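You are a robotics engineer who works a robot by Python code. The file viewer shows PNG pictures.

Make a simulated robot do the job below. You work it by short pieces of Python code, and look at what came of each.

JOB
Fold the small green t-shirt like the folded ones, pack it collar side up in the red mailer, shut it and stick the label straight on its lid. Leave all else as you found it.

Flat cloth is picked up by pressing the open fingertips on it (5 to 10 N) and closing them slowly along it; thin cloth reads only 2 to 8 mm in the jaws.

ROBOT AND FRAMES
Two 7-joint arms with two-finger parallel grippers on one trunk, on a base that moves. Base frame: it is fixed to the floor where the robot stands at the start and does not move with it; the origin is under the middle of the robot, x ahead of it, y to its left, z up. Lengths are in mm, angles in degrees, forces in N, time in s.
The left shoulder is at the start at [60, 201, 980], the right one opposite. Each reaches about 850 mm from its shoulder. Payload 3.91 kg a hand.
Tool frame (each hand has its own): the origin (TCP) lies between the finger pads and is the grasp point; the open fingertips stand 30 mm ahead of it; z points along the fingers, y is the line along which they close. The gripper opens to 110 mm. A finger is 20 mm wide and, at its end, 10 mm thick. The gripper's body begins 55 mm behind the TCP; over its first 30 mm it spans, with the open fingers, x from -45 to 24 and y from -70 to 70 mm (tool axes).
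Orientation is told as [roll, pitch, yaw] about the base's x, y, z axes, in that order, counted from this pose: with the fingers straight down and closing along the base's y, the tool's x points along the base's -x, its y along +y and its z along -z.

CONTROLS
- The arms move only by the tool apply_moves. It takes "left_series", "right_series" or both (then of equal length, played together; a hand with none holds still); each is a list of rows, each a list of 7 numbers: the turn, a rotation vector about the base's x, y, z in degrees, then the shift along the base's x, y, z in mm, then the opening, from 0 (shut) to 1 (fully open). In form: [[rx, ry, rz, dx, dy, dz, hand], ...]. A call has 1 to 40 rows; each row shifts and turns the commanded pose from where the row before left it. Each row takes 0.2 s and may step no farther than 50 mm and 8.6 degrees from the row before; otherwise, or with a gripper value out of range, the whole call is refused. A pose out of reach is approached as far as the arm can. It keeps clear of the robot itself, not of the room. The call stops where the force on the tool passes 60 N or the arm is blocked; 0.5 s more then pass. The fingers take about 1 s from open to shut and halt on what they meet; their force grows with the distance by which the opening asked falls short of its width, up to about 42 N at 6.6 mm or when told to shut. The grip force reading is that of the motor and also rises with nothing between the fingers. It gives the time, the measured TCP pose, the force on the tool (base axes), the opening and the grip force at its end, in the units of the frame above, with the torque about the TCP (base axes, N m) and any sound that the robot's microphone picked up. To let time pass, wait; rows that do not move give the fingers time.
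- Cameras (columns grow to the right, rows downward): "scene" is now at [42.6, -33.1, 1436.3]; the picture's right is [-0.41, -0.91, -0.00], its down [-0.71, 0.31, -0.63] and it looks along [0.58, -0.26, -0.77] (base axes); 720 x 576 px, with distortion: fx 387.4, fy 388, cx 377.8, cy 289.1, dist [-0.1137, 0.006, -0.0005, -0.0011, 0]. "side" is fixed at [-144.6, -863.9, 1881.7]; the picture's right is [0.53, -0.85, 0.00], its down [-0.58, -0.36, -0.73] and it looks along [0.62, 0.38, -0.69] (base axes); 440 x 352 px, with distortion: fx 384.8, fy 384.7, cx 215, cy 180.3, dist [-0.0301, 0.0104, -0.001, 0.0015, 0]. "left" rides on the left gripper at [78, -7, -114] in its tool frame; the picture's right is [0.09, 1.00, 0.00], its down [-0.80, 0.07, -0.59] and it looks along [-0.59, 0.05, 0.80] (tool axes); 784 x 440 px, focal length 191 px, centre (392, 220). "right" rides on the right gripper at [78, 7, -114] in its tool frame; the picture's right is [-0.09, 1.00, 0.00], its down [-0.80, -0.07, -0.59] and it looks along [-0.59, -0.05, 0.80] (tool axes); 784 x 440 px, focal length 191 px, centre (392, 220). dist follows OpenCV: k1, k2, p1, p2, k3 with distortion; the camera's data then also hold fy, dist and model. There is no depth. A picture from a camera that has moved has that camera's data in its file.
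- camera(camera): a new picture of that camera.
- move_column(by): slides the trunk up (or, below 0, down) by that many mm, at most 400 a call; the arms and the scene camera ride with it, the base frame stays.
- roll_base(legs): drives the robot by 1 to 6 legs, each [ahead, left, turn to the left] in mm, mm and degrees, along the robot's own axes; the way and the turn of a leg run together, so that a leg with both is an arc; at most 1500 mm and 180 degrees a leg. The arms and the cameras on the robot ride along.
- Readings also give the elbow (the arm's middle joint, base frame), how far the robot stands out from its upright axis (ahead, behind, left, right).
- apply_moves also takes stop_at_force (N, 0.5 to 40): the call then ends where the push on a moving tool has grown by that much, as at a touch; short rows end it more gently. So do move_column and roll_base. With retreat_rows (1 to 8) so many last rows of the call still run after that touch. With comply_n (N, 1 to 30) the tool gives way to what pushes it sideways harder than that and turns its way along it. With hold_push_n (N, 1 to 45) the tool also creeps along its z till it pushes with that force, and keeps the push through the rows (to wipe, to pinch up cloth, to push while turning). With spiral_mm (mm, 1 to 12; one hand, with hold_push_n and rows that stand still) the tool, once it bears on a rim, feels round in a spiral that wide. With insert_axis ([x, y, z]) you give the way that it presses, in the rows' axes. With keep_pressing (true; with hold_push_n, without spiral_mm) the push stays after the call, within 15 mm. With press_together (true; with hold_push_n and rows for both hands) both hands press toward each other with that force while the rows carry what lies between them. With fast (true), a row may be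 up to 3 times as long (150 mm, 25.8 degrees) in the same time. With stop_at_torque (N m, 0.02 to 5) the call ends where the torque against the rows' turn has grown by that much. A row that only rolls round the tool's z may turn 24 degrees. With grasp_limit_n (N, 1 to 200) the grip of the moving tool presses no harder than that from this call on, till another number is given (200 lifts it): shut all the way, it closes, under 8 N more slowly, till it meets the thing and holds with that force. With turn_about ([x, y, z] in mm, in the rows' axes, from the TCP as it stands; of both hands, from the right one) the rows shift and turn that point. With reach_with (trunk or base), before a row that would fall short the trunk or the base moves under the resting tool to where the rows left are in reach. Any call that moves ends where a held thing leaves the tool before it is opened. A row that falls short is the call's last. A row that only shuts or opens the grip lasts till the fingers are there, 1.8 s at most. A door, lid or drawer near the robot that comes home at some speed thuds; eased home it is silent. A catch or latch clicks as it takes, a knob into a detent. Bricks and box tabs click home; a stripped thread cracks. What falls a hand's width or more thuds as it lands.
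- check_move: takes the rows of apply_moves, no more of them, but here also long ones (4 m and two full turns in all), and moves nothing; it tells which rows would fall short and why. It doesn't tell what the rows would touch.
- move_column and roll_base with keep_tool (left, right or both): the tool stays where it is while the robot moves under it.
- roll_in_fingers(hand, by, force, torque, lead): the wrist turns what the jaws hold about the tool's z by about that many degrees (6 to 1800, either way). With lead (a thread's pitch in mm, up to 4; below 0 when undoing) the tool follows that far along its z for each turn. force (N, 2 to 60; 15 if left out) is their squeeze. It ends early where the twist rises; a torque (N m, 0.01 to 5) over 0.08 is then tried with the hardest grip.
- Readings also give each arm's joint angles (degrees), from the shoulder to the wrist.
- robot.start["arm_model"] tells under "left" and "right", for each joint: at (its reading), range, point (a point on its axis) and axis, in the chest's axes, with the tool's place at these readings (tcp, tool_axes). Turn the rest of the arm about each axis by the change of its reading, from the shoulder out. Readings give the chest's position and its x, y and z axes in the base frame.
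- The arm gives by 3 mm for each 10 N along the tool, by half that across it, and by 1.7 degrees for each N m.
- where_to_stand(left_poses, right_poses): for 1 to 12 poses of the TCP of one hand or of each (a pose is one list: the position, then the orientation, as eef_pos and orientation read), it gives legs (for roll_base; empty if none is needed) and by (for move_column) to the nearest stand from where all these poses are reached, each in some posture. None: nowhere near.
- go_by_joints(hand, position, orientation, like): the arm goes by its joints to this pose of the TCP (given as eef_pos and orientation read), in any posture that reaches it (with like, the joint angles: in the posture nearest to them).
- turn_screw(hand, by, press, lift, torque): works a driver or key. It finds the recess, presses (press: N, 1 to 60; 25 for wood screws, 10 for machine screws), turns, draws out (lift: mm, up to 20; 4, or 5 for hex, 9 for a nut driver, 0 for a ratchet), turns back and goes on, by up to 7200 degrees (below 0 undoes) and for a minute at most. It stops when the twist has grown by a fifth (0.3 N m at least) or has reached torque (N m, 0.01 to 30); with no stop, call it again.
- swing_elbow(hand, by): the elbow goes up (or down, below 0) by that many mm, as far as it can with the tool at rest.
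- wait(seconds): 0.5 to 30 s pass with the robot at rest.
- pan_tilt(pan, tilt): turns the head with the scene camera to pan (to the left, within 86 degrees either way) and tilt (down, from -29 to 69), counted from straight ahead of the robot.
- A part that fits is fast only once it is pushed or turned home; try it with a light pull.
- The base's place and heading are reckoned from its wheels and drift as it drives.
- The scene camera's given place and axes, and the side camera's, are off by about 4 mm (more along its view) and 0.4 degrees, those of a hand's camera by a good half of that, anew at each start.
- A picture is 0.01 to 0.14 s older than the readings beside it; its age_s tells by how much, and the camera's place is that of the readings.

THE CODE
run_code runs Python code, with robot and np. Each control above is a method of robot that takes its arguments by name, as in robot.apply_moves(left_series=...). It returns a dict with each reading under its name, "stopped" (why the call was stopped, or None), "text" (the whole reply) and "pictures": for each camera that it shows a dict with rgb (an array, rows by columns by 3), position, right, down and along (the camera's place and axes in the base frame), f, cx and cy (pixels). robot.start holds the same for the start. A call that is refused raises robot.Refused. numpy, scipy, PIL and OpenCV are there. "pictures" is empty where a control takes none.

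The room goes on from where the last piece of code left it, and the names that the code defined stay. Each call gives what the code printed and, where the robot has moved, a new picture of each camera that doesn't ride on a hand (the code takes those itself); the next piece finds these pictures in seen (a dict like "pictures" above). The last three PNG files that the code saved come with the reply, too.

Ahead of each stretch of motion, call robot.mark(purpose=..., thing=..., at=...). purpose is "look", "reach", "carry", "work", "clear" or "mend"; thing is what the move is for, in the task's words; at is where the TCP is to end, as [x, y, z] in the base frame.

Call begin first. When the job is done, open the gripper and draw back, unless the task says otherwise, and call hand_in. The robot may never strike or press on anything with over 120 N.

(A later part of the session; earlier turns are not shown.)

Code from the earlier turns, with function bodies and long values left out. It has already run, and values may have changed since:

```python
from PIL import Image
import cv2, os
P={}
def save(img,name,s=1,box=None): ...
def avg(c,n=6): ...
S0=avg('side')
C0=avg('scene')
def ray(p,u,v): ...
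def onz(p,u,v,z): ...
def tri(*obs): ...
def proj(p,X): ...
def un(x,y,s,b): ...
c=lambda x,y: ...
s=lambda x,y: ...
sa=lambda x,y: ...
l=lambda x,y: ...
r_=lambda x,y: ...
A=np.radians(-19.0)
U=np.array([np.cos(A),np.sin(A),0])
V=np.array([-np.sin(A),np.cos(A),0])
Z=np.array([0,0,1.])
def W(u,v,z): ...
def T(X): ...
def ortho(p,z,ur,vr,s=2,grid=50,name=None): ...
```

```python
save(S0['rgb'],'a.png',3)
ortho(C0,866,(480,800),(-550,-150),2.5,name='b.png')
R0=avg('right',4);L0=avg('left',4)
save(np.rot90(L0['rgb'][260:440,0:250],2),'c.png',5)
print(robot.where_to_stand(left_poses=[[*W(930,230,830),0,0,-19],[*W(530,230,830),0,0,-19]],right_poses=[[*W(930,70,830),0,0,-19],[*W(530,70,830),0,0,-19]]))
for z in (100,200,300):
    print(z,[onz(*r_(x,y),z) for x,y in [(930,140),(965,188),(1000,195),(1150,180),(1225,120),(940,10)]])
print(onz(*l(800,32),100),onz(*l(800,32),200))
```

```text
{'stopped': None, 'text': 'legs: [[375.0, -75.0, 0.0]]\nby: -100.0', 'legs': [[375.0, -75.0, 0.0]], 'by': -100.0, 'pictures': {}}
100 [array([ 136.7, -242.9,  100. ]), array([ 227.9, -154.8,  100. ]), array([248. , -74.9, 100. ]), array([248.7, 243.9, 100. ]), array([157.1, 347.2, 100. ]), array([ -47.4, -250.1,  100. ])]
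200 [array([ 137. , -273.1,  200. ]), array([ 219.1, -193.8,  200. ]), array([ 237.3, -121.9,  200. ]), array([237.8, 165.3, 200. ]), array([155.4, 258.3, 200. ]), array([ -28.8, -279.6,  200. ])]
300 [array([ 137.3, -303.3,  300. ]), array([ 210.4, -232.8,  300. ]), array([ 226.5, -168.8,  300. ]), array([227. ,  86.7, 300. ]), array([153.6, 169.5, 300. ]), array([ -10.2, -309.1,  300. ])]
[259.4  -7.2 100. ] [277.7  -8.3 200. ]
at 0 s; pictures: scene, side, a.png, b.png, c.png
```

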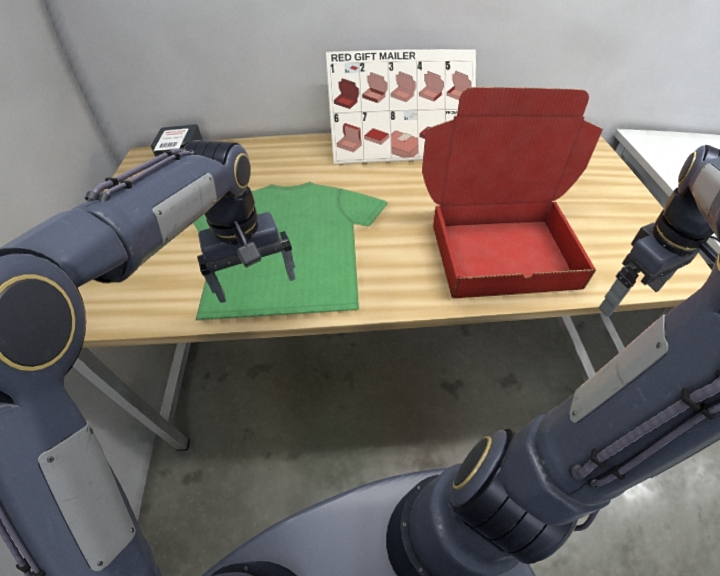

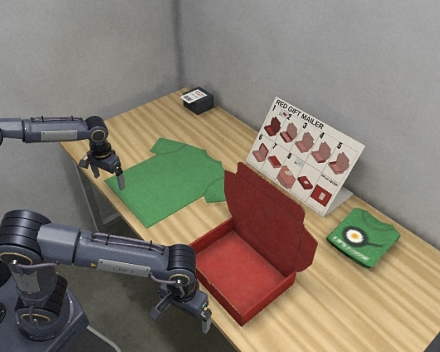

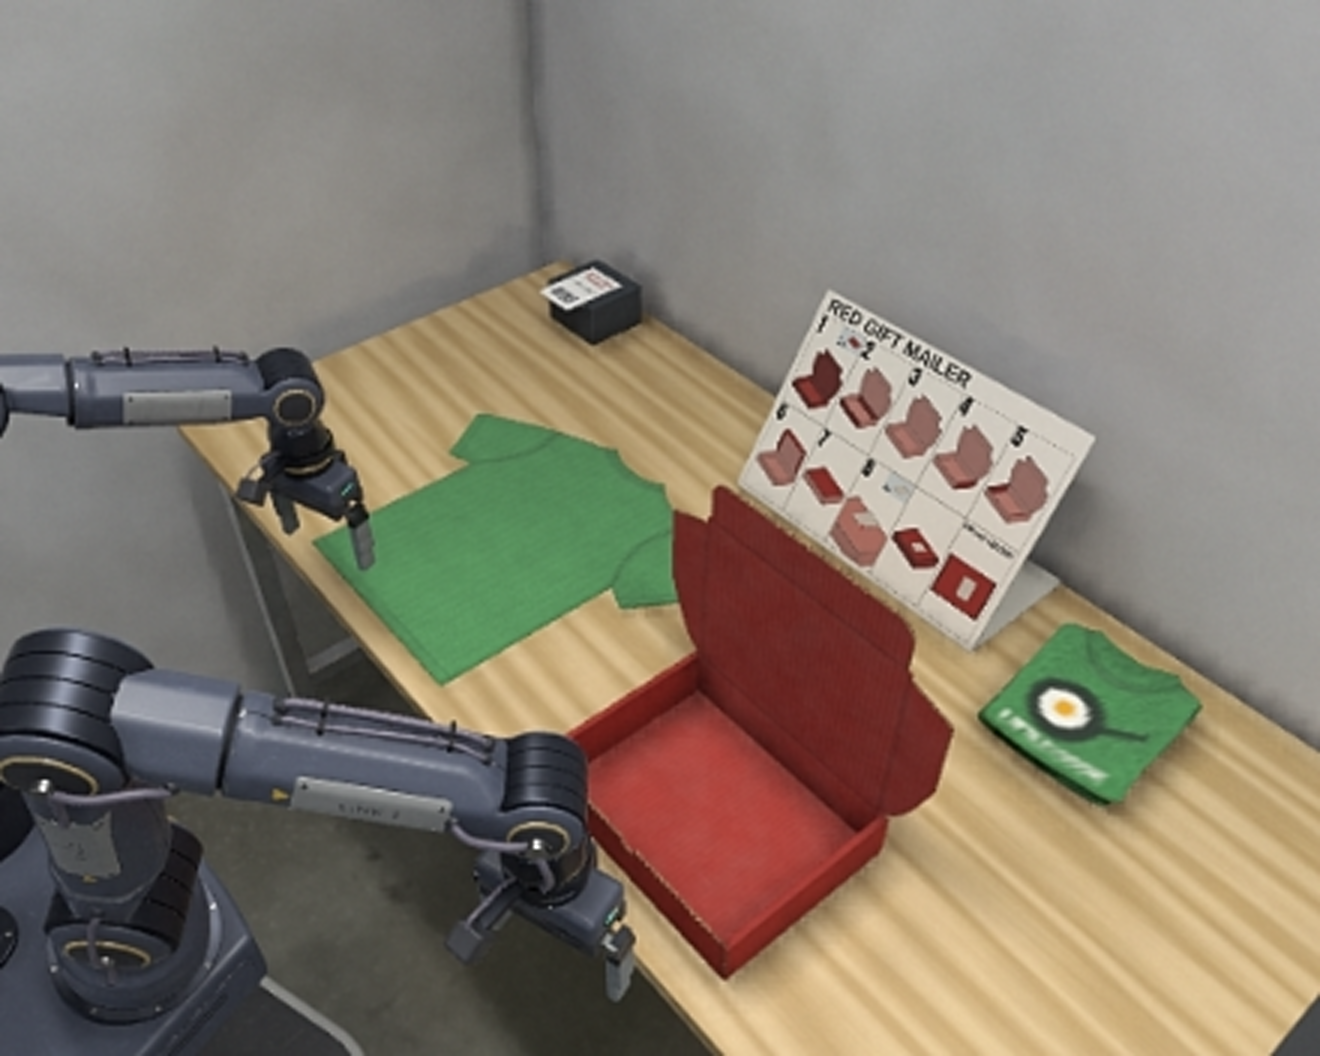

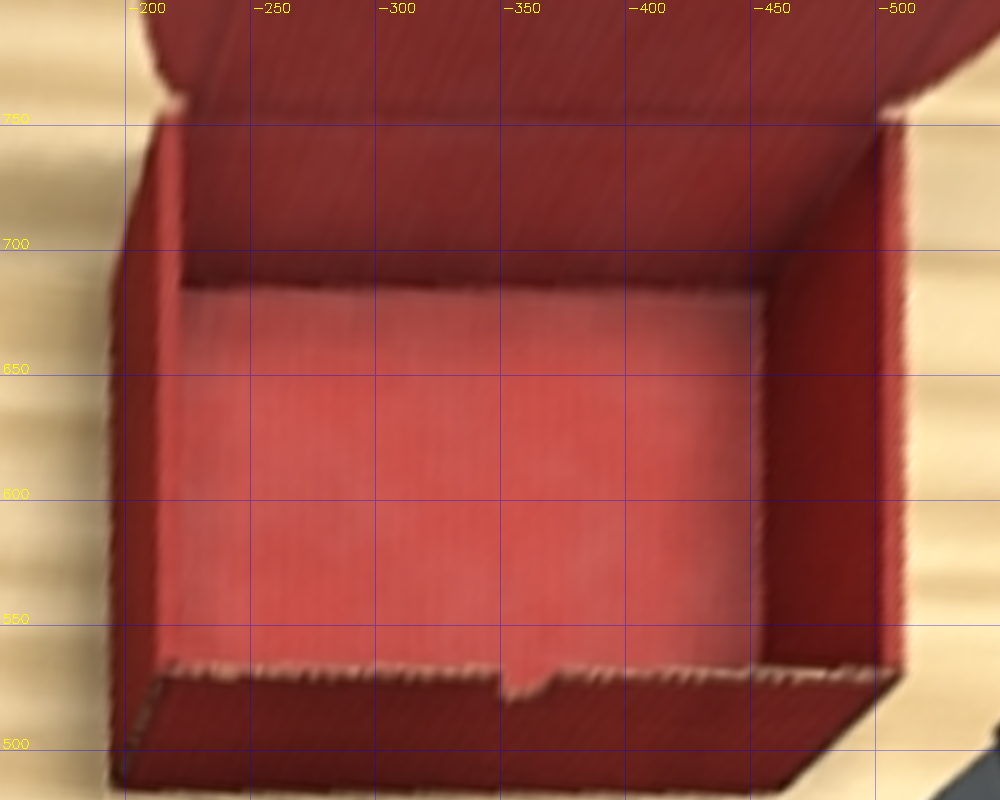

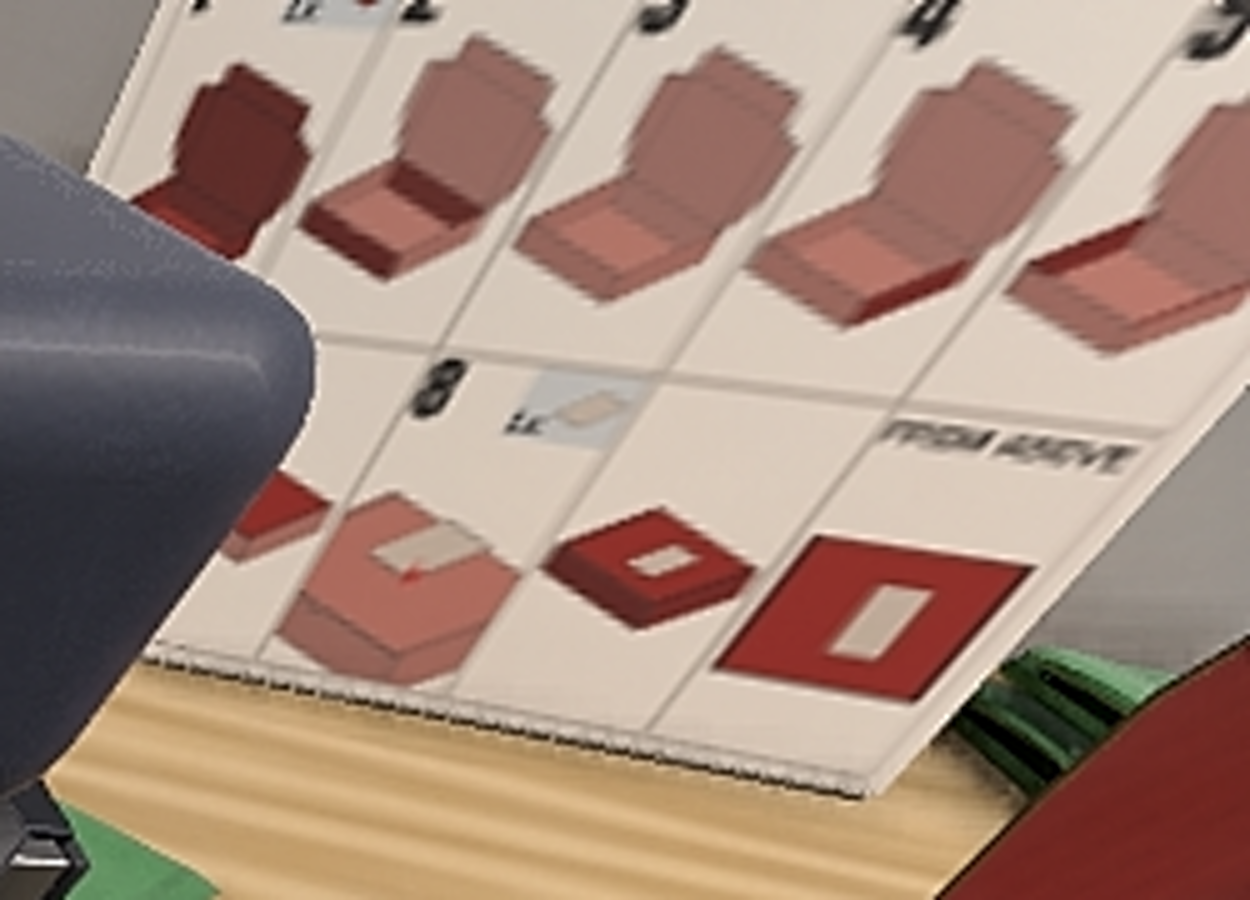

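```python
from scipy.spatial.transform import Rotation as Rot
from scipy.optimize import least_squares
for z in (800,850,900,950):
    print(z,[onz(C0,x,y,z) for x,y in [(440,470),(350,487),(270,525),(215,565)]],[onz(S0,*un(x,y,3,(0,0)),z) for x,y in [(265,965),(205,868)]])
save(R0['rgb'],'a.png',3.5,(440,0,784,140))
AM=robot.start['arm_model']
def fk(h,q,full=False):
    m=AM[h];R=np.eye(3);t=np.zeros(3);pts=[]
    for i in range(7):
        a=np.array(m['axis'][i]);a=a/np.linalg.norm(a);p=np.array(m['point'][i])
        pts.append(R@p+t)
        Ri=Rot.from_rotvec(a*np.radians(q[i]-m['at'][i])).as_matrix()
        t=t+R@(p-Ri@p);R=R@Ri
    tcp=R@np.array(m['tcp'])+t;Rt=R@np.array(m['tool_axes']).T
    return (tcp,Rt,np.array(pts)) if full else (tcp,Rt)
for h in AM:
    pts=fk(h,AM[h]['at'],True)[2];print(np.linalg.norm(np.diff(pts,axis=0),axis=1),np.linalg.norm(pts[3]-pts[1]),np.linalg.norm(pts[5]-pts[3]))
    print(fk(h,[0,0,0,0,0,0,0],True))
```

```text
800 [array([ 144.3, -185. ,  800. ]), array([178.7, -46.8, 800. ]), array([173.9,  82.2, 800. ]), array([150.2, 172.2, 800. ])] [array([ 111.4, -261.8,  800. ]), array([ 155.8, -129.3,  800. ])]
850 [array([ 136.3, -173.1,  850. ]), array([168. , -45.8, 850. ]), array([163.6,  73.1, 850. ]), array([141.7, 156.1, 850. ])] [array([  99.6, -289.6,  850. ]), array([ 141.9, -163.3,  850. ])]
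900 [array([ 128.3, -161.2,  900. ]), array([157.3, -44.7, 900. ]), array([153.3,  64.1, 900. ]), array([133.3, 139.9, 900. ])] [array([  87.7, -317.4,  900. ]), array([ 128.1, -197.2,  900. ])]
950 [array([ 120.3, -149.2,  950. ]), array([146.6, -43.6, 950. ]), array([142.9,  55. , 950. ]), array([124.8, 123.8, 950. ])] [array([  75.9, -345.3,  950. ]), array([ 114.2, -231.2,  950. ])]
[161.  101.4 236.6  99.8 212.2  70. ] 337.98516239622114 311.9791819977737
(array([ 57.5, 496.7, 802.9]), array([[ 1. ,  0. , -0. ],
       [ 0. ,  0.9,  0.3],
       [ 0. , -0.3,  0.9]]), array([[  58.8,  147.2, -151.1],
       [  58.6,  202.6,    0.1],
       [  58.5,  237.5,   95.3],
       [  58.2,  318.9,  317.5],
       [  58. ,  353.2,  411.2],
       [  57.8,  426.2,  610.4],
       [  57.8,  450.3,  676.1]]))
[160.9 101.5 236.6  99.9 212.2  70. ] 338.03876996581323 312.07124186634053
(array([  57.3, -492.4,  804.1]), array([[ 1. , -0. , -0. ],
       [ 0. ,  0.9, -0.3],
       [ 0. ,  0.3,  0.9]]), array([[  58.8, -145.2, -150.7],
       [  58.6, -200.2,    0.5],
       [  58.5, -234.9,   95.9],
       [  58.1, -315.7,  318.2],
       [  57.9, -349.8,  412.1],
       [  57.6, -422.4,  611.5],
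       [  57.5, -446.2,  677.3]]))
at 0 s; pictures: a.png
```

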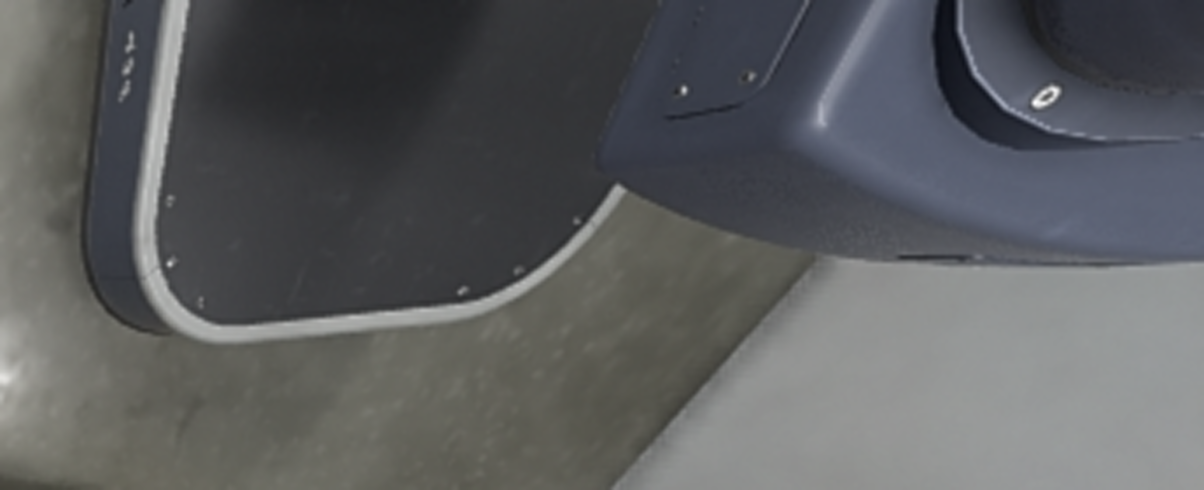

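```python
R0m=np.diag([-1.,1,-1])
def ori2R(o): return Rot.from_euler('xyz',o,degrees=True).as_matrix()@R0m
def R2ori(R): return Rot.from_matrix(R@R0m).as_euler('xyz',degrees=True)
def rv(a,d): return Rot.from_rotvec(np.array(a,float)*np.radians(d)).as_matrix()
def HR(yaw=0,aU=0,aV=0):
    "tool rotation: yaw relative to the table frame, then turned about U, then about V"
    return rv(V,aV)@rv(U,aU)@rv(Z,np.degrees(A)+yaw)@R0m
def segd(a,b,c_,d):
    t=np.linspace(0,1,12)[:,None];p=a+t*(b-a);q=c_+t*(d-c_)
    return np.linalg.norm(p[:,None]-q[None],axis=2).min()
def caps(S,E,Wr,p,R):
    f=lambda x,y,z:p+R@np.array([x,y,z])
    return [(S,E,58),(E,Wr,48),(Wr,f(0,0,-110),45),(f(-10,-45,-85),f(-10,45,-85),38),(f(30,0,-135),f(78,0,-114),22),(f(0,0,-55),f(0,0,20),18)]
def arm(h,base,p,R,sw,zc=980):
    bu,bv,hd=base;sg=1 if h=='left' else -1
    S=W(bu,bv,zc)+rv(Z,np.degrees(A)+hd)@np.array([59,sg*201,0])
    Wr=p-205*R[:,2];d=np.linalg.norm(Wr-S)
    if d>648: return None,d
    e=(Wr-S)/d;a=(338**2-312**2+d*d)/(2*d);hh=np.sqrt(338**2-a*a)
    n=Z-e*e[2];n/=np.linalg.norm(n);E=S+a*e+hh*(rv(e,-sg*sw)@n)
    return caps(S,E,Wr,p,R),d
def clear(c1,c2): return min(segd(a,b,c_,d)-r1-r2 for a,b,r1 in c1 for c_,d,r2 in c2)
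def tipTCP(u,v,z,R): return W(u,v,z)-30*R[:,2]
for base in [(270,148,0),(270,120,0),(270,180,0)]:
  for nm,(far,near,t) in dict(start=((850,-55,802),(540,25,802),0),mid=((850,62,915),(540,62,845),-15),end=((850,180,815),(540,100,812),-35)).items():
    R=HR(0,t)
    out=[]
    for sw in (0,20,40):
        cr,dr=arm('right',base,tipTCP(*far,R),R,sw);cl,dl=arm('left',base,tipTCP(*near,R),R,sw)
        out.append(None if cr is None or cl is None else round(clear(cr,cl)))
    print(base,nm,round(dr),round(dl),out, T(R[:,2]*100))
```

```text
(270, 148, 0) start 524 391 [14, 40, 59] [   0.    0. -100.]
(270, 148, 0) mid 573 323 [41, 66, 80] [  0.  -25.9 -96.6]
(270, 148, 0) end 638 241 [17, 19, 17] [  0.  -57.4 -81.9]
(270, 120, 0) start 525 368 [28, 56, 75] [   0.    0. -100.]
(270, 120, 0) mid 582 304 [51, 77, 88] [  0.  -25.9 -96.6]
(270, 120, 0) end 655 229 [None, None, None] [  0.  -57.4 -81.9]
(270, 180, 0) start 525 418 [-2, 24, 42] [   0.    0. -100.]
(270, 180, 0) mid 564 346 [27, 51, 68] [  0.  -25.9 -96.6]
(270, 180, 0) end 620 258 [18, 37, 32] [  0.  -57.4 -81.9]
at 0 s; pictures: none, as the robot has not moved
```

```python
ST={}
def upd(r,show=True):
    ST.update({k:v for k,v in r.items() if k not in('pictures','text')})
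    if show:
        print('t',r.get('time_s'),'stopped',r.get('stopped'),'base',r.get('robot x, y, heading'),'chest',r.get('chest position'))
        for h in('left','right'):
            if h+'_eef_pos' in r:
                R=ori2R(r[h+'_orientation'])
                print(h,'T',T(r[h+'_eef_pos']),'tip',T(np.array(r[h+'_eef_pos'])+30*R[:,2]),'ori',r[h+'_orientation'],'F',T(r[h+'_ft_force']),'open',r[h+'_opening'],'grip',r[h+'_finger_force'],'q',r.get(h+'_joint angles'),'elb',T(r[h+'_elbow']))
        ex=[ln for ln in r['text'].split('\n') if not any(ln.startswith(k) for k in('left_','right_','time_s','trunk travel','robot x','stands out','chest','head pan'))]
        if ex: print('  >>',ex)
    return r
upd(robot.start,False)
def leg(u,v,hd=0):
    x,y,h=ST['robot x, y, heading'];tgt=W(u,v,0)[:2];th=np.radians(np.degrees(A)+hd-h)
    d=rv(Z,-h)[:2,:2]@(tgt-[x,y])
    if abs(th)>1e-3:
        M=np.array([[np.sin(th),-(1-np.cos(th))],[1-np.cos(th),np.sin(th)]])/th;d=np.linalg.solve(M,d)
    return [float(d[0]),float(d[1]),float(np.degrees(th))]
lg=leg(272,148);print(lg)
robot.mark(purpose='reach',thing='small green t-shirt',at=[float(x) for x in W(786,137,958)])
r=upd(robot.roll_base(legs=[lg]))
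r=upd(robot.pan_tilt(pan=0,tilt=58),False)
print(T([*ST['robot x, y, heading'][:2],0]))
```

```text
[294.76885016988814, 99.28463370789221, -18.9]
t 2.5 stopped None base [315.6, 51.8, -18.7] chest [316.2, 48.4, 979.4]
left T [795.7 139.4 957.7] tip [795.6 139.5 927.7] ori [0.1, 0.1, -18.9] F [-0.2  0.2  0. ] open 110.0 grip 0.0 q [-33.9, 45.9, -6.9, 70.1, -13.1, 74.5, 33.3] elb [ 542.2  305.1 1247. ]
right T [ 498.7 -403.9  992.5] tip [ 498.5 -403.8  962.5] ori [0.2, 0.2, -18.8] F [-0.2 -0.1 -0.1] open 110.0 grip 0.1 q [57.9, -2.2, -0.8, 94.2, -10.9, 71.1, -56.8] elb [ 335.5 -157.2 1301. ]
[281.4 151.7   0. ]
at 4 s; pictures: scene, side
```

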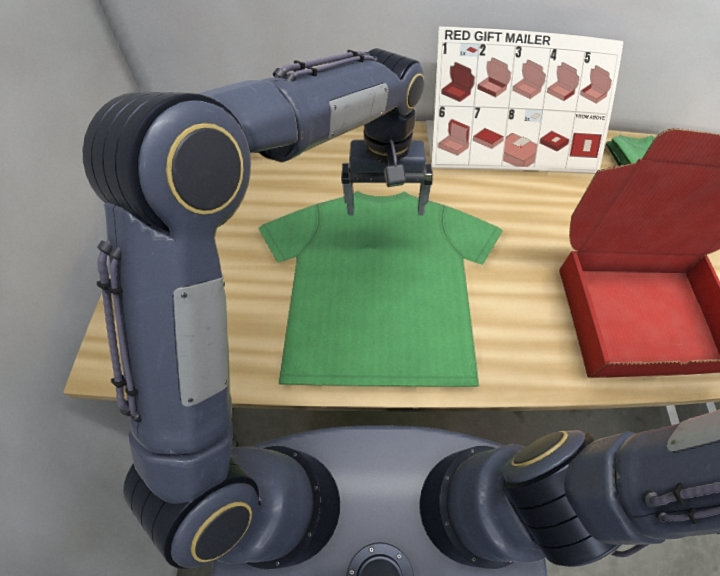

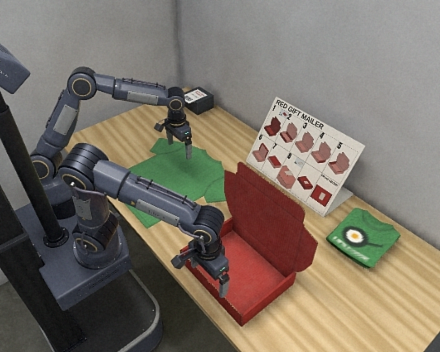

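```python
C1=avg('scene');L1=avg('left',3);R1=avg('right',3)
print({k:v for k,v in C1.items() if k!='rgb'})
ortho(C1,802,(450,1050),(-200,500),1.6,name='a.png')
save(C1['rgb'],'b.png',5,(425,20,690,185))
ortho(L1,802,(450,1050),(-200,500),1.6,name='c.png')
```

```text
{'position': array([ 353.6,   34.7, 1426.8]), 'right': array([-0.3, -0.9, -0. ]), 'down': array([-0.8,  0.3, -0.5]), 'along': array([ 0.5, -0.2, -0.8]), 'f': 387.4, 'cx': 377.8, 'cy': 289.1, 'fy': 388.0, 'dist': array([-0.1,  0. , -0. , -0. ,  0. ]), 'model': 'radial', 'age_s': 0.047}
at 4 s; pictures: a.png, b.png, c.png
```

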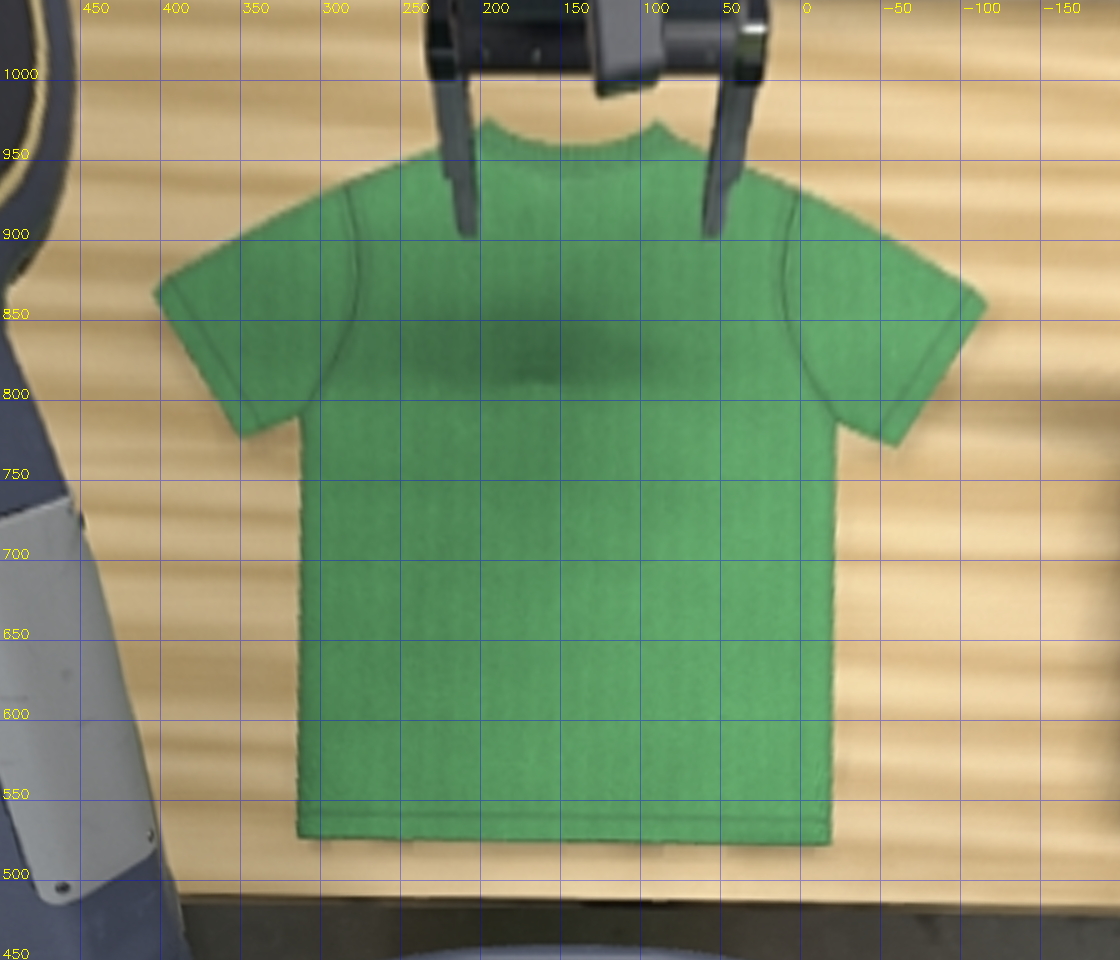

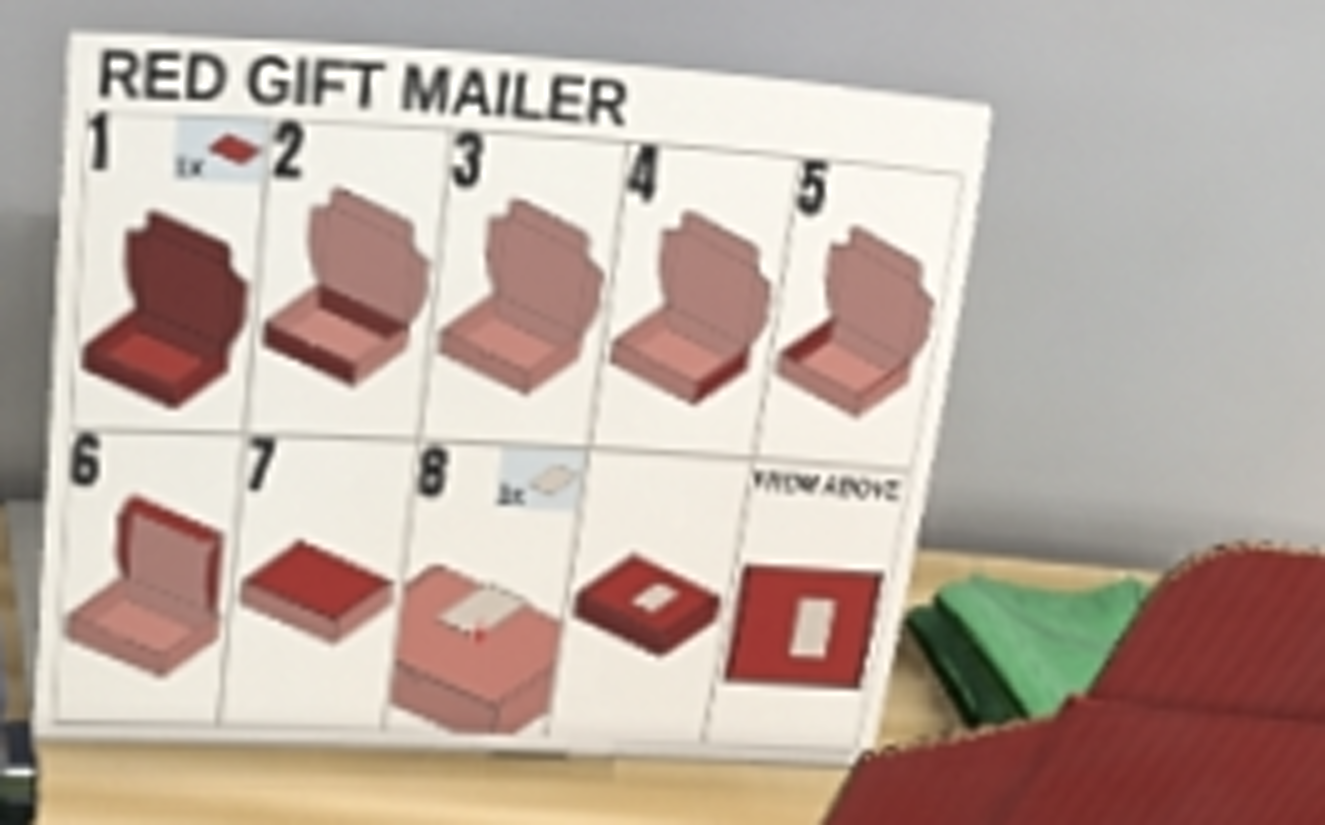

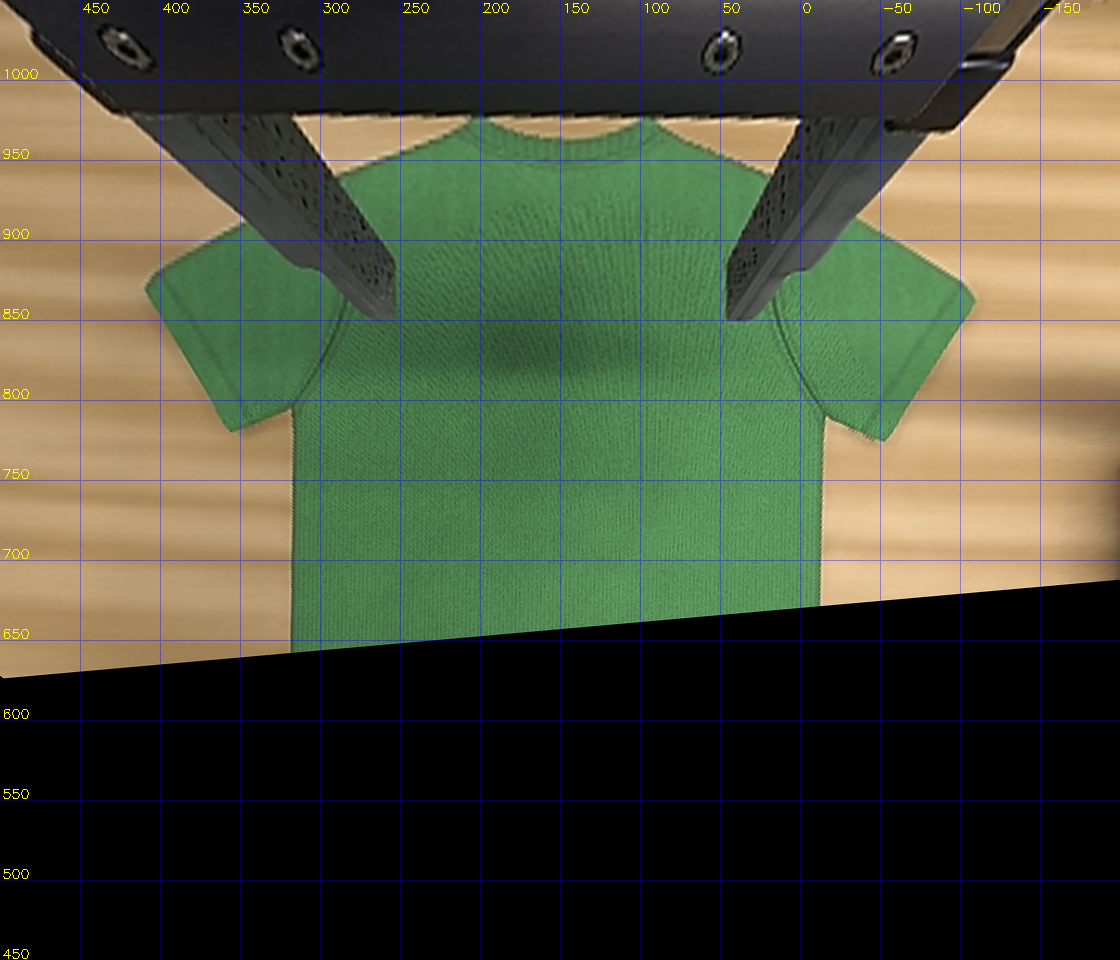

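```python
from scipy.interpolate import PchipInterpolator, CubicSpline
from scipy.spatial.transform import RotationSpline, Slerp
def pose(h): return np.array(ST[h+'_eef_pos'],float),ori2R(ST[h+'_orientation'])
OP={'left':110.,'right':110.}
def K(u,v,z,R,op): "key pose by fingertip in table frame"; return (tipTCP(u,v,z,R),R,op)
def spline(h,keys,ts,n,ease=True,start=None):
    p0,Ra=pose(h) if start is None else start[:2]
    ks=[(p0,Ra,OP[h] if start is None else start[2])]+list(keys);ts=[0]+list(ts)
    s=np.linspace(0,1,n+1)
    if ease:
        a=min(.25,2.5/n) if ease is True else ease
        vv=np.minimum(1,np.minimum((s[:-1]+.5/n)/a,(1-s[:-1]-.5/n)/a));s=np.r_[0,np.cumsum(vv)]/vv.sum()
    s=np.clip(s*ts[-1],0,ts[-1])
    tips=np.array([T(k[0]+30*k[1][:,2]) for k in ks])
    P_=PchipInterpolator(ts,tips)(s)
    Rs=Slerp(ts,Rot.from_matrix([k[1] for k in ks]))(s).as_matrix()
    O=np.interp(s,ts,[k[2] for k in ks])
    return [(W(*p)-30*R[:,2],R,o) for p,R,o in zip(P_,Rs,O)]
def torows(ps):
    rows=[]
    for a,b in zip(ps[:-1],ps[1:]):
        w=np.degrees(Rot.from_matrix(b[1]@a[1].T).as_rotvec())
        rows.append([*map(float,w),*map(float,b[0]-a[0]),float(np.clip(b[2]/110,0,1))])
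    return rows
def lim(rows):
    a=np.array(rows);return round(np.linalg.norm(a[:,3:6],axis=1).max(),1),round(np.linalg.norm(a[:,:3],axis=1).max(),1)
def chk(L=None,R=None):
    kw={}
    if L: kw['left_series']=torows(L);print('L',lim(kw['left_series']))
    if R: kw['right_series']=torows(R);print('R',lim(kw['right_series']))
    r=robot.check_move(**kw);print(r['text']);return r
def go(L=None,R=None,**kw):
    if L: kw['left_series']=torows(L)
    if R: kw['right_series']=torows(R)
    r=robot.apply_moves(**kw)
    if L: OP['left']=L[-1][2]
    if R: OP['right']=R[-1][2]
    return upd(r)
def mark(p,t,at): robot.mark(purpose=p,thing=t,at=[round(float(x),1) for x in at])
D=HR()
pR=spline('right',[K(590,-150,950,D,75),K(700,-62,915,D,55),K(858,-72,825,D,36)],[.4,.65,1],18)
pL=spline('left',[K(700,150,915,D,80),K(590,120,880,D,55),K(540,16,825,D,36)],[.35,.68,1],18)
r=chk(pL,pR);print({k:v for k,v in r.items() if k!='text'})
def swivel(h):
    x,y,hd=ST['robot x, y, heading'];sg=1 if h=='left' else -1
    S=np.array(ST['chest position'])+rv(Z,hd)@np.array([59,sg*201,0]);p,R=pose(h);Wr=p-205*R[:,2];E=np.array(ST[h+'_elbow'])
    e=(Wr-S)/np.linalg.norm(Wr-S);n=Z-e*e[2];n/=np.linalg.norm(n);d=E-S-e*((E-S)@e)
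    return -sg*np.degrees(np.arctan2(np.cross(n,d)@e,n@d))
print(swivel('left'),swivel('right'))
```

```text
L (np.float64(29.5), np.float64(0.0))
R (np.float64(48.7), np.float64(0.0))
every row is in reach
{'stopped': None, 'every row is in reach': '', 'pictures': {}}
13.649356816640779 11.924137739177832
at 4 s; pictures: scene, side
```

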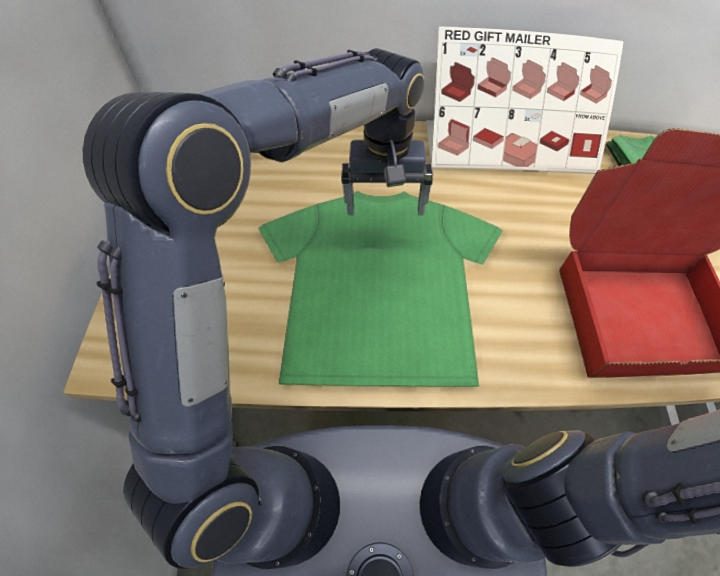

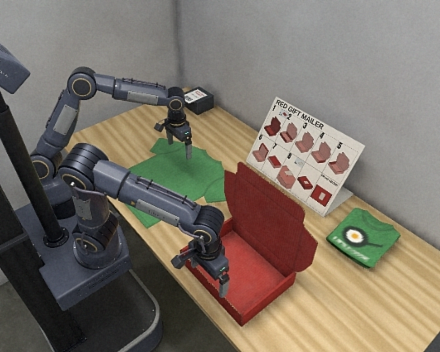

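```python
for tl,tr in [(-40,-35),(-50,-42)]:
    fR=spline('right',[K(858,-54,802,D,0),K(858,-10,875,HR(0,tr*.2),0),K(858,64,905,HR(0,tr*.5),0),K(858,140,870,HR(0,tr*.8),0),K(858,178,815,HR(0,tr),0),K(858,200,850,HR(0,tr*.7),30)],[.1,.3,.5,.7,.9,1],16,False,pR[-1])
    fL=spline('left',[K(540,34,802,D,0),K(540,44,826,HR(0,tl*.2),0),K(540,64,835,HR(0,tl*.5),0),K(540,85,826,HR(0,tl*.8),0),K(540,94,813,HR(0,tl),0),K(540,130,850,HR(0,tl*.7),30)],[.1,.3,.5,.7,.9,1],16,False,pL[-1])
    chk(pL+fL[1:],pR+fR[1:])
```

```text
L (np.float64(40.0), np.float64(7.5))
R (np.float64(48.7), np.float64(6.6))
every row is in reach
L (np.float64(40.6), np.float64(9.4))
R (np.float64(48.7), np.float64(7.9))
every row is in reach
at 4 s; pictures: scene, side
```

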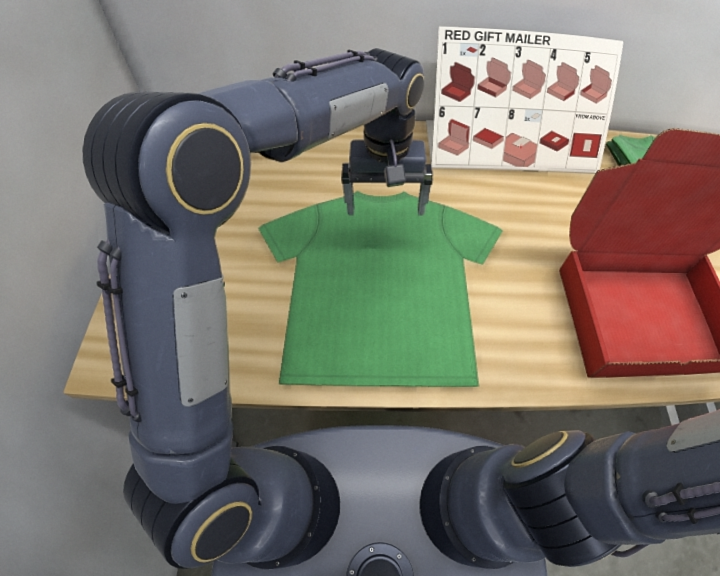

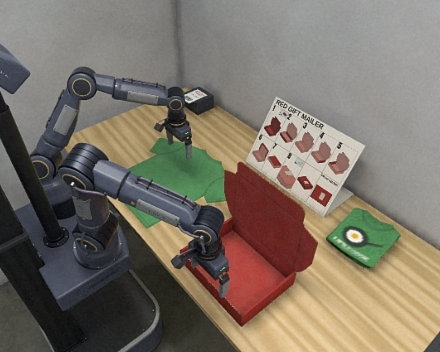

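```python
pR=spline('right',[K(590,-150,950,D,75),K(700,-62,915,D,55),K(858,-72,820,D,36)],[.4,.65,1],19)
pL=spline('left',[K(700,150,915,D,80),K(590,120,880,D,55),K(540,16,820,D,36)],[.35,.68,1],19)
mark('reach','small green t-shirt: right sleeve and hem corner',pR[-1][0])
go(pL,pR)
def cam(c): return robot.camera(camera=c)['pictures'][c]
Lp=cam('left');Rp=cam('right')
def both(name='h.png',s=1.5):
    global Lp,Rp
    Lp=cam('left');Rp=cam('right')
    save(np.vstack([np.rot90(Lp['rgb'],2),np.rot90(Rp['rgb'],2)]),name,s)
both()
a=ortho(Lp,802,(470,620),(-70,90),4,grid=20);b=ortho(Rp,802,(780,930),(-150,10),4,grid=20)
save(np.hstack([a,b]),'o.png')
```

```text
t 8.8 stopped None base [315.4, 51.8, -18.7] chest [316.4, 48.4, 979.5]
left T [540.1  17.  850.7] tip [540.1  16.9 820.7] ori [-0.1, 0.0, -18.9] F [-0.   0.1  0.1] open 35.9 grip 0.1 q [-61.4, 46.4, -1.9, 105.4, -11.9, 46.1, 69.5] elb [ 459.1  230.  1272. ]
right T [858.1 -70.4 851.1] tip [858.  -70.5 821.1] ori [-0.2, 0.1, -19.1] F [-0.   0.1  0. ] open 35.3 grip 0.0 q [18.1, 50.6, 34.4, 73.6, -49.2, 72.2, 26.6] elb [ 590.5 -200.7 1153. ]
  >> ["left joints allow a turn about the tool's z of: [280.0, -130.0]", "right joints allow a turn about the tool's z of: [180.0, -200.0]"]
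at 9 s; pictures: scene, side, h.png, o.png
```

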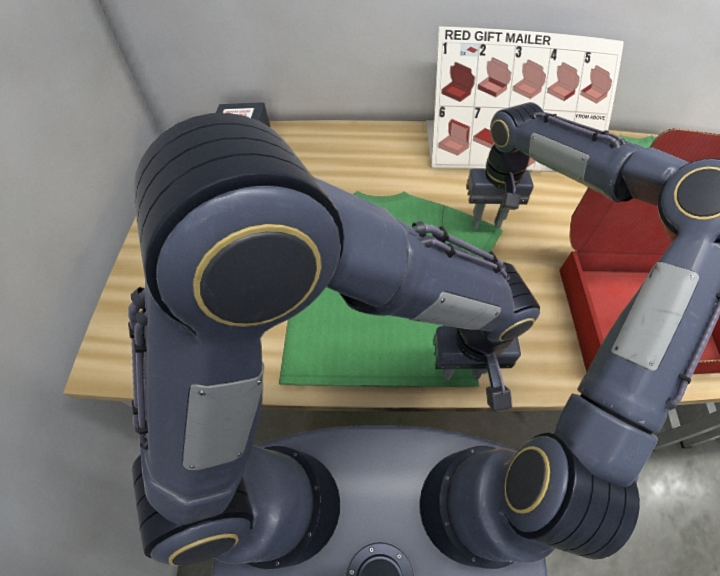

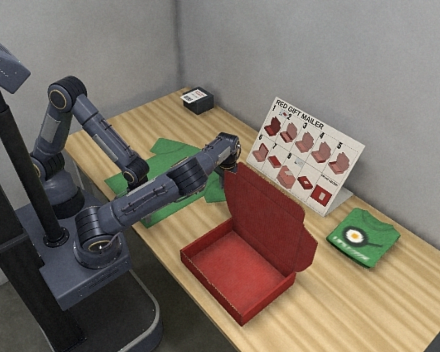

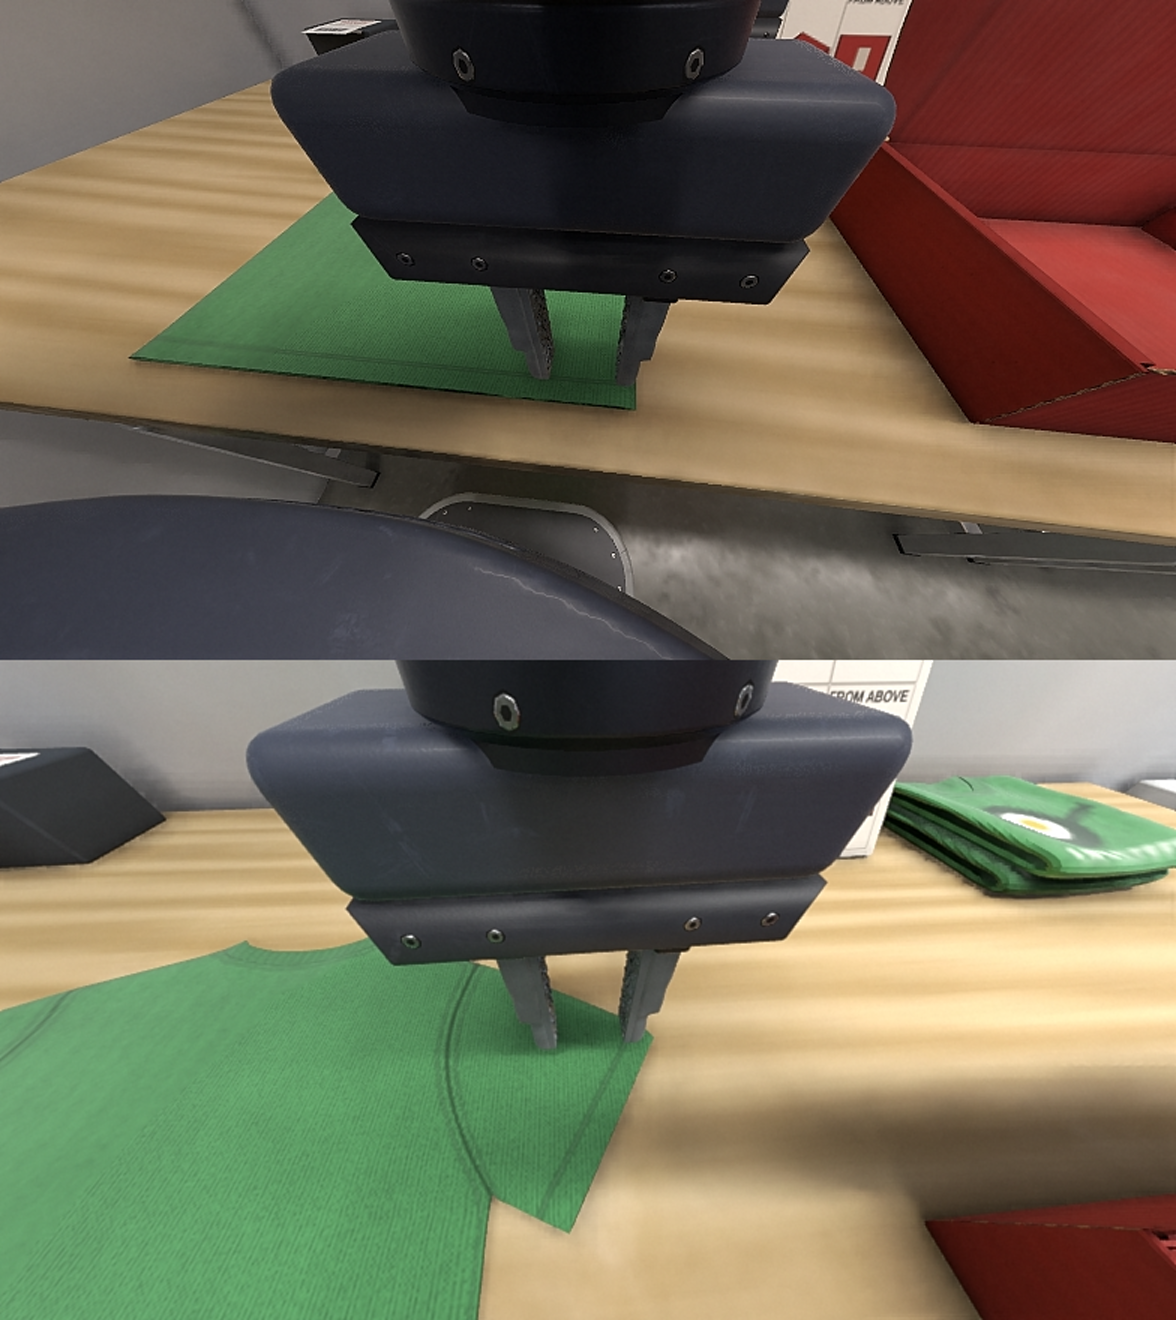

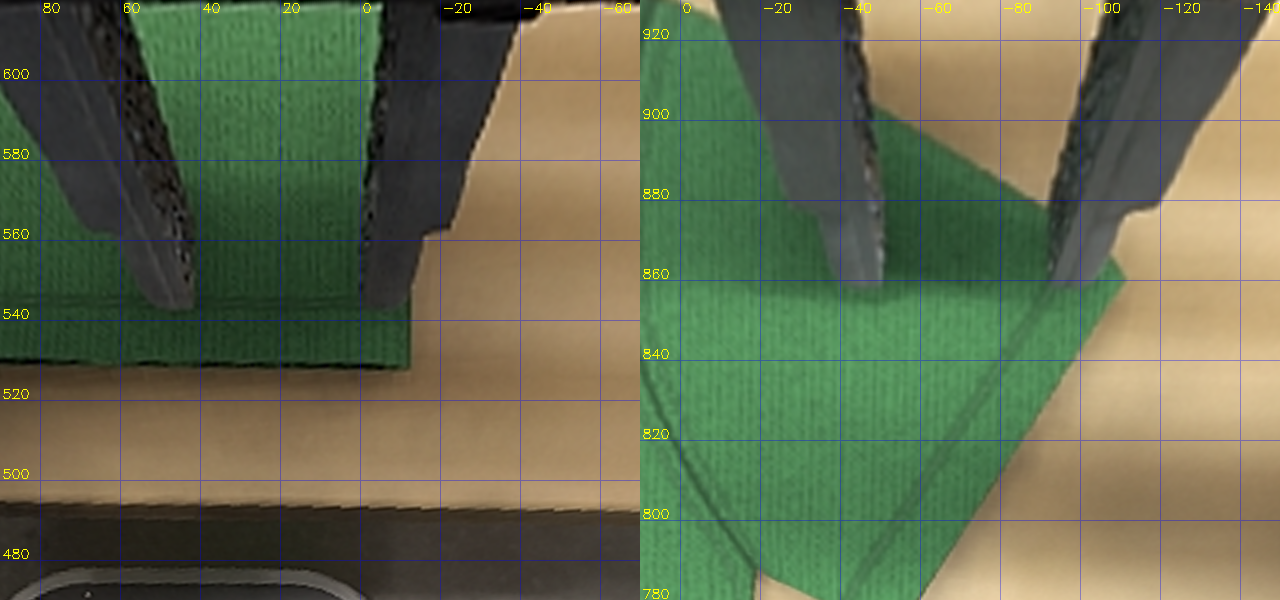

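```python
def rowsT(ds,ops):
    "rows from table-frame shifts and openings in mm"
    return [[0,0,0,*map(float,W(*d)),float(o/110)] for d,o in zip(ds,ops)]
mark('reach','small green t-shirt: right sleeve and hem corner',W(858,-72,832))
dl=[(1,0,-6),(1,0,-6)]+[(0,0,0)]*6; dr=[(0,-1,-6),(0,-1,-6)]+[(0,0,0)]*6
r=upd(robot.apply_moves(left_series=rowsT(dl,[36]*8),right_series=rowsT(dr,[36]*8),hold_push_n=7))
```

```text
t 10.5 stopped None base [315.4, 51.8, -18.7] chest [315.8, 48.9, 979.5]
left T [541.5  17.2 832.7] tip [541.5  17.2 802.7] ori [-0.1, 0.0, -18.8] F [-0.4  0.1  7.4] open 35.9 grip 0.2 q [-61.0, 48.8, -2.3, 105.9, -12.3, 43.2, 69.6] elb [ 464.9  219.3 1265. ]
right T [857.6 -72.2 831.5] tip [857.7 -72.2 801.5] ori [0.0, -0.1, -19.0] F [-0.6  0.8  7.7] open 35.3 grip 0.0 q [18.7, 52.0, 33.3, 74.5, -49.9, 69.6, 26.8] elb [ 594.3 -202.5 1146. ]
  >> ["left joints allow a turn about the tool's z of: [280.0, -130.0]", "right joints allow a turn about the tool's z of: [180.0, -200.0]"]
at 11 s; pictures: scene, side
```

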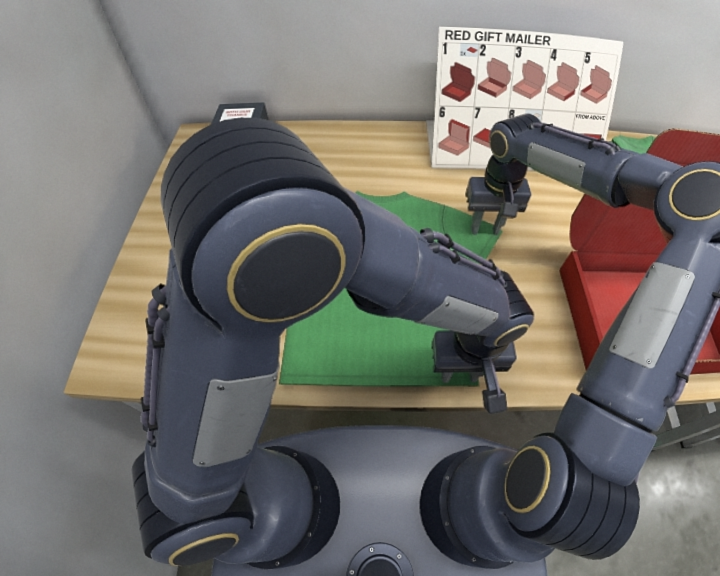

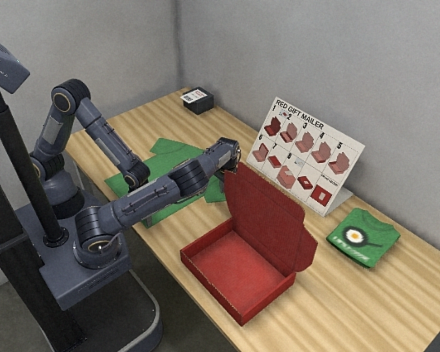

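```python
ops=[32,28,24,20,16,12.5,0,0,0,0]
ds=[(0,0,0)]+[(0,2,0)]*6+[(0,2,0),(0,1,0),(0,0,0)]
r=upd(robot.apply_moves(left_series=rowsT(ds,ops),right_series=rowsT(ds,ops),hold_push_n=7))
OP.update(left=0,right=0)
both()
```

```text
t 13.1 stopped None base [315.4, 51.8, -18.7] chest [315.8, 48.6, 979.5]
left T [542.1  30.8 832.6] tip [542.1  30.6 802.6] ori [-0.4, 0.0, -18.7] F [-0.9 -2.3  9.2] open 4.6 grip 14.1 q [-60.1, 47.1, -2.6, 108.6, -12.6, 41.7, 68.9] elb [ 464.8  228.8 1269. ]
right T [857.7 -58.2 831.6] tip [857.8 -58.4 801.6] ori [-0.3, -0.2, -19.2] F [-0.3 -2.1  6.4] open 4.1 grip 15.1 q [16.9, 52.4, 32.8, 74.7, -50.0, 69.5, 28.7] elb [ 598.  -194.9 1147. ]
  >> ["left joints allow a turn about the tool's z of: [280.0, -140.0]", "right joints allow a turn about the tool's z of: [180.0, -210.0]"]
at 14 s; pictures: scene, side, h.png
```

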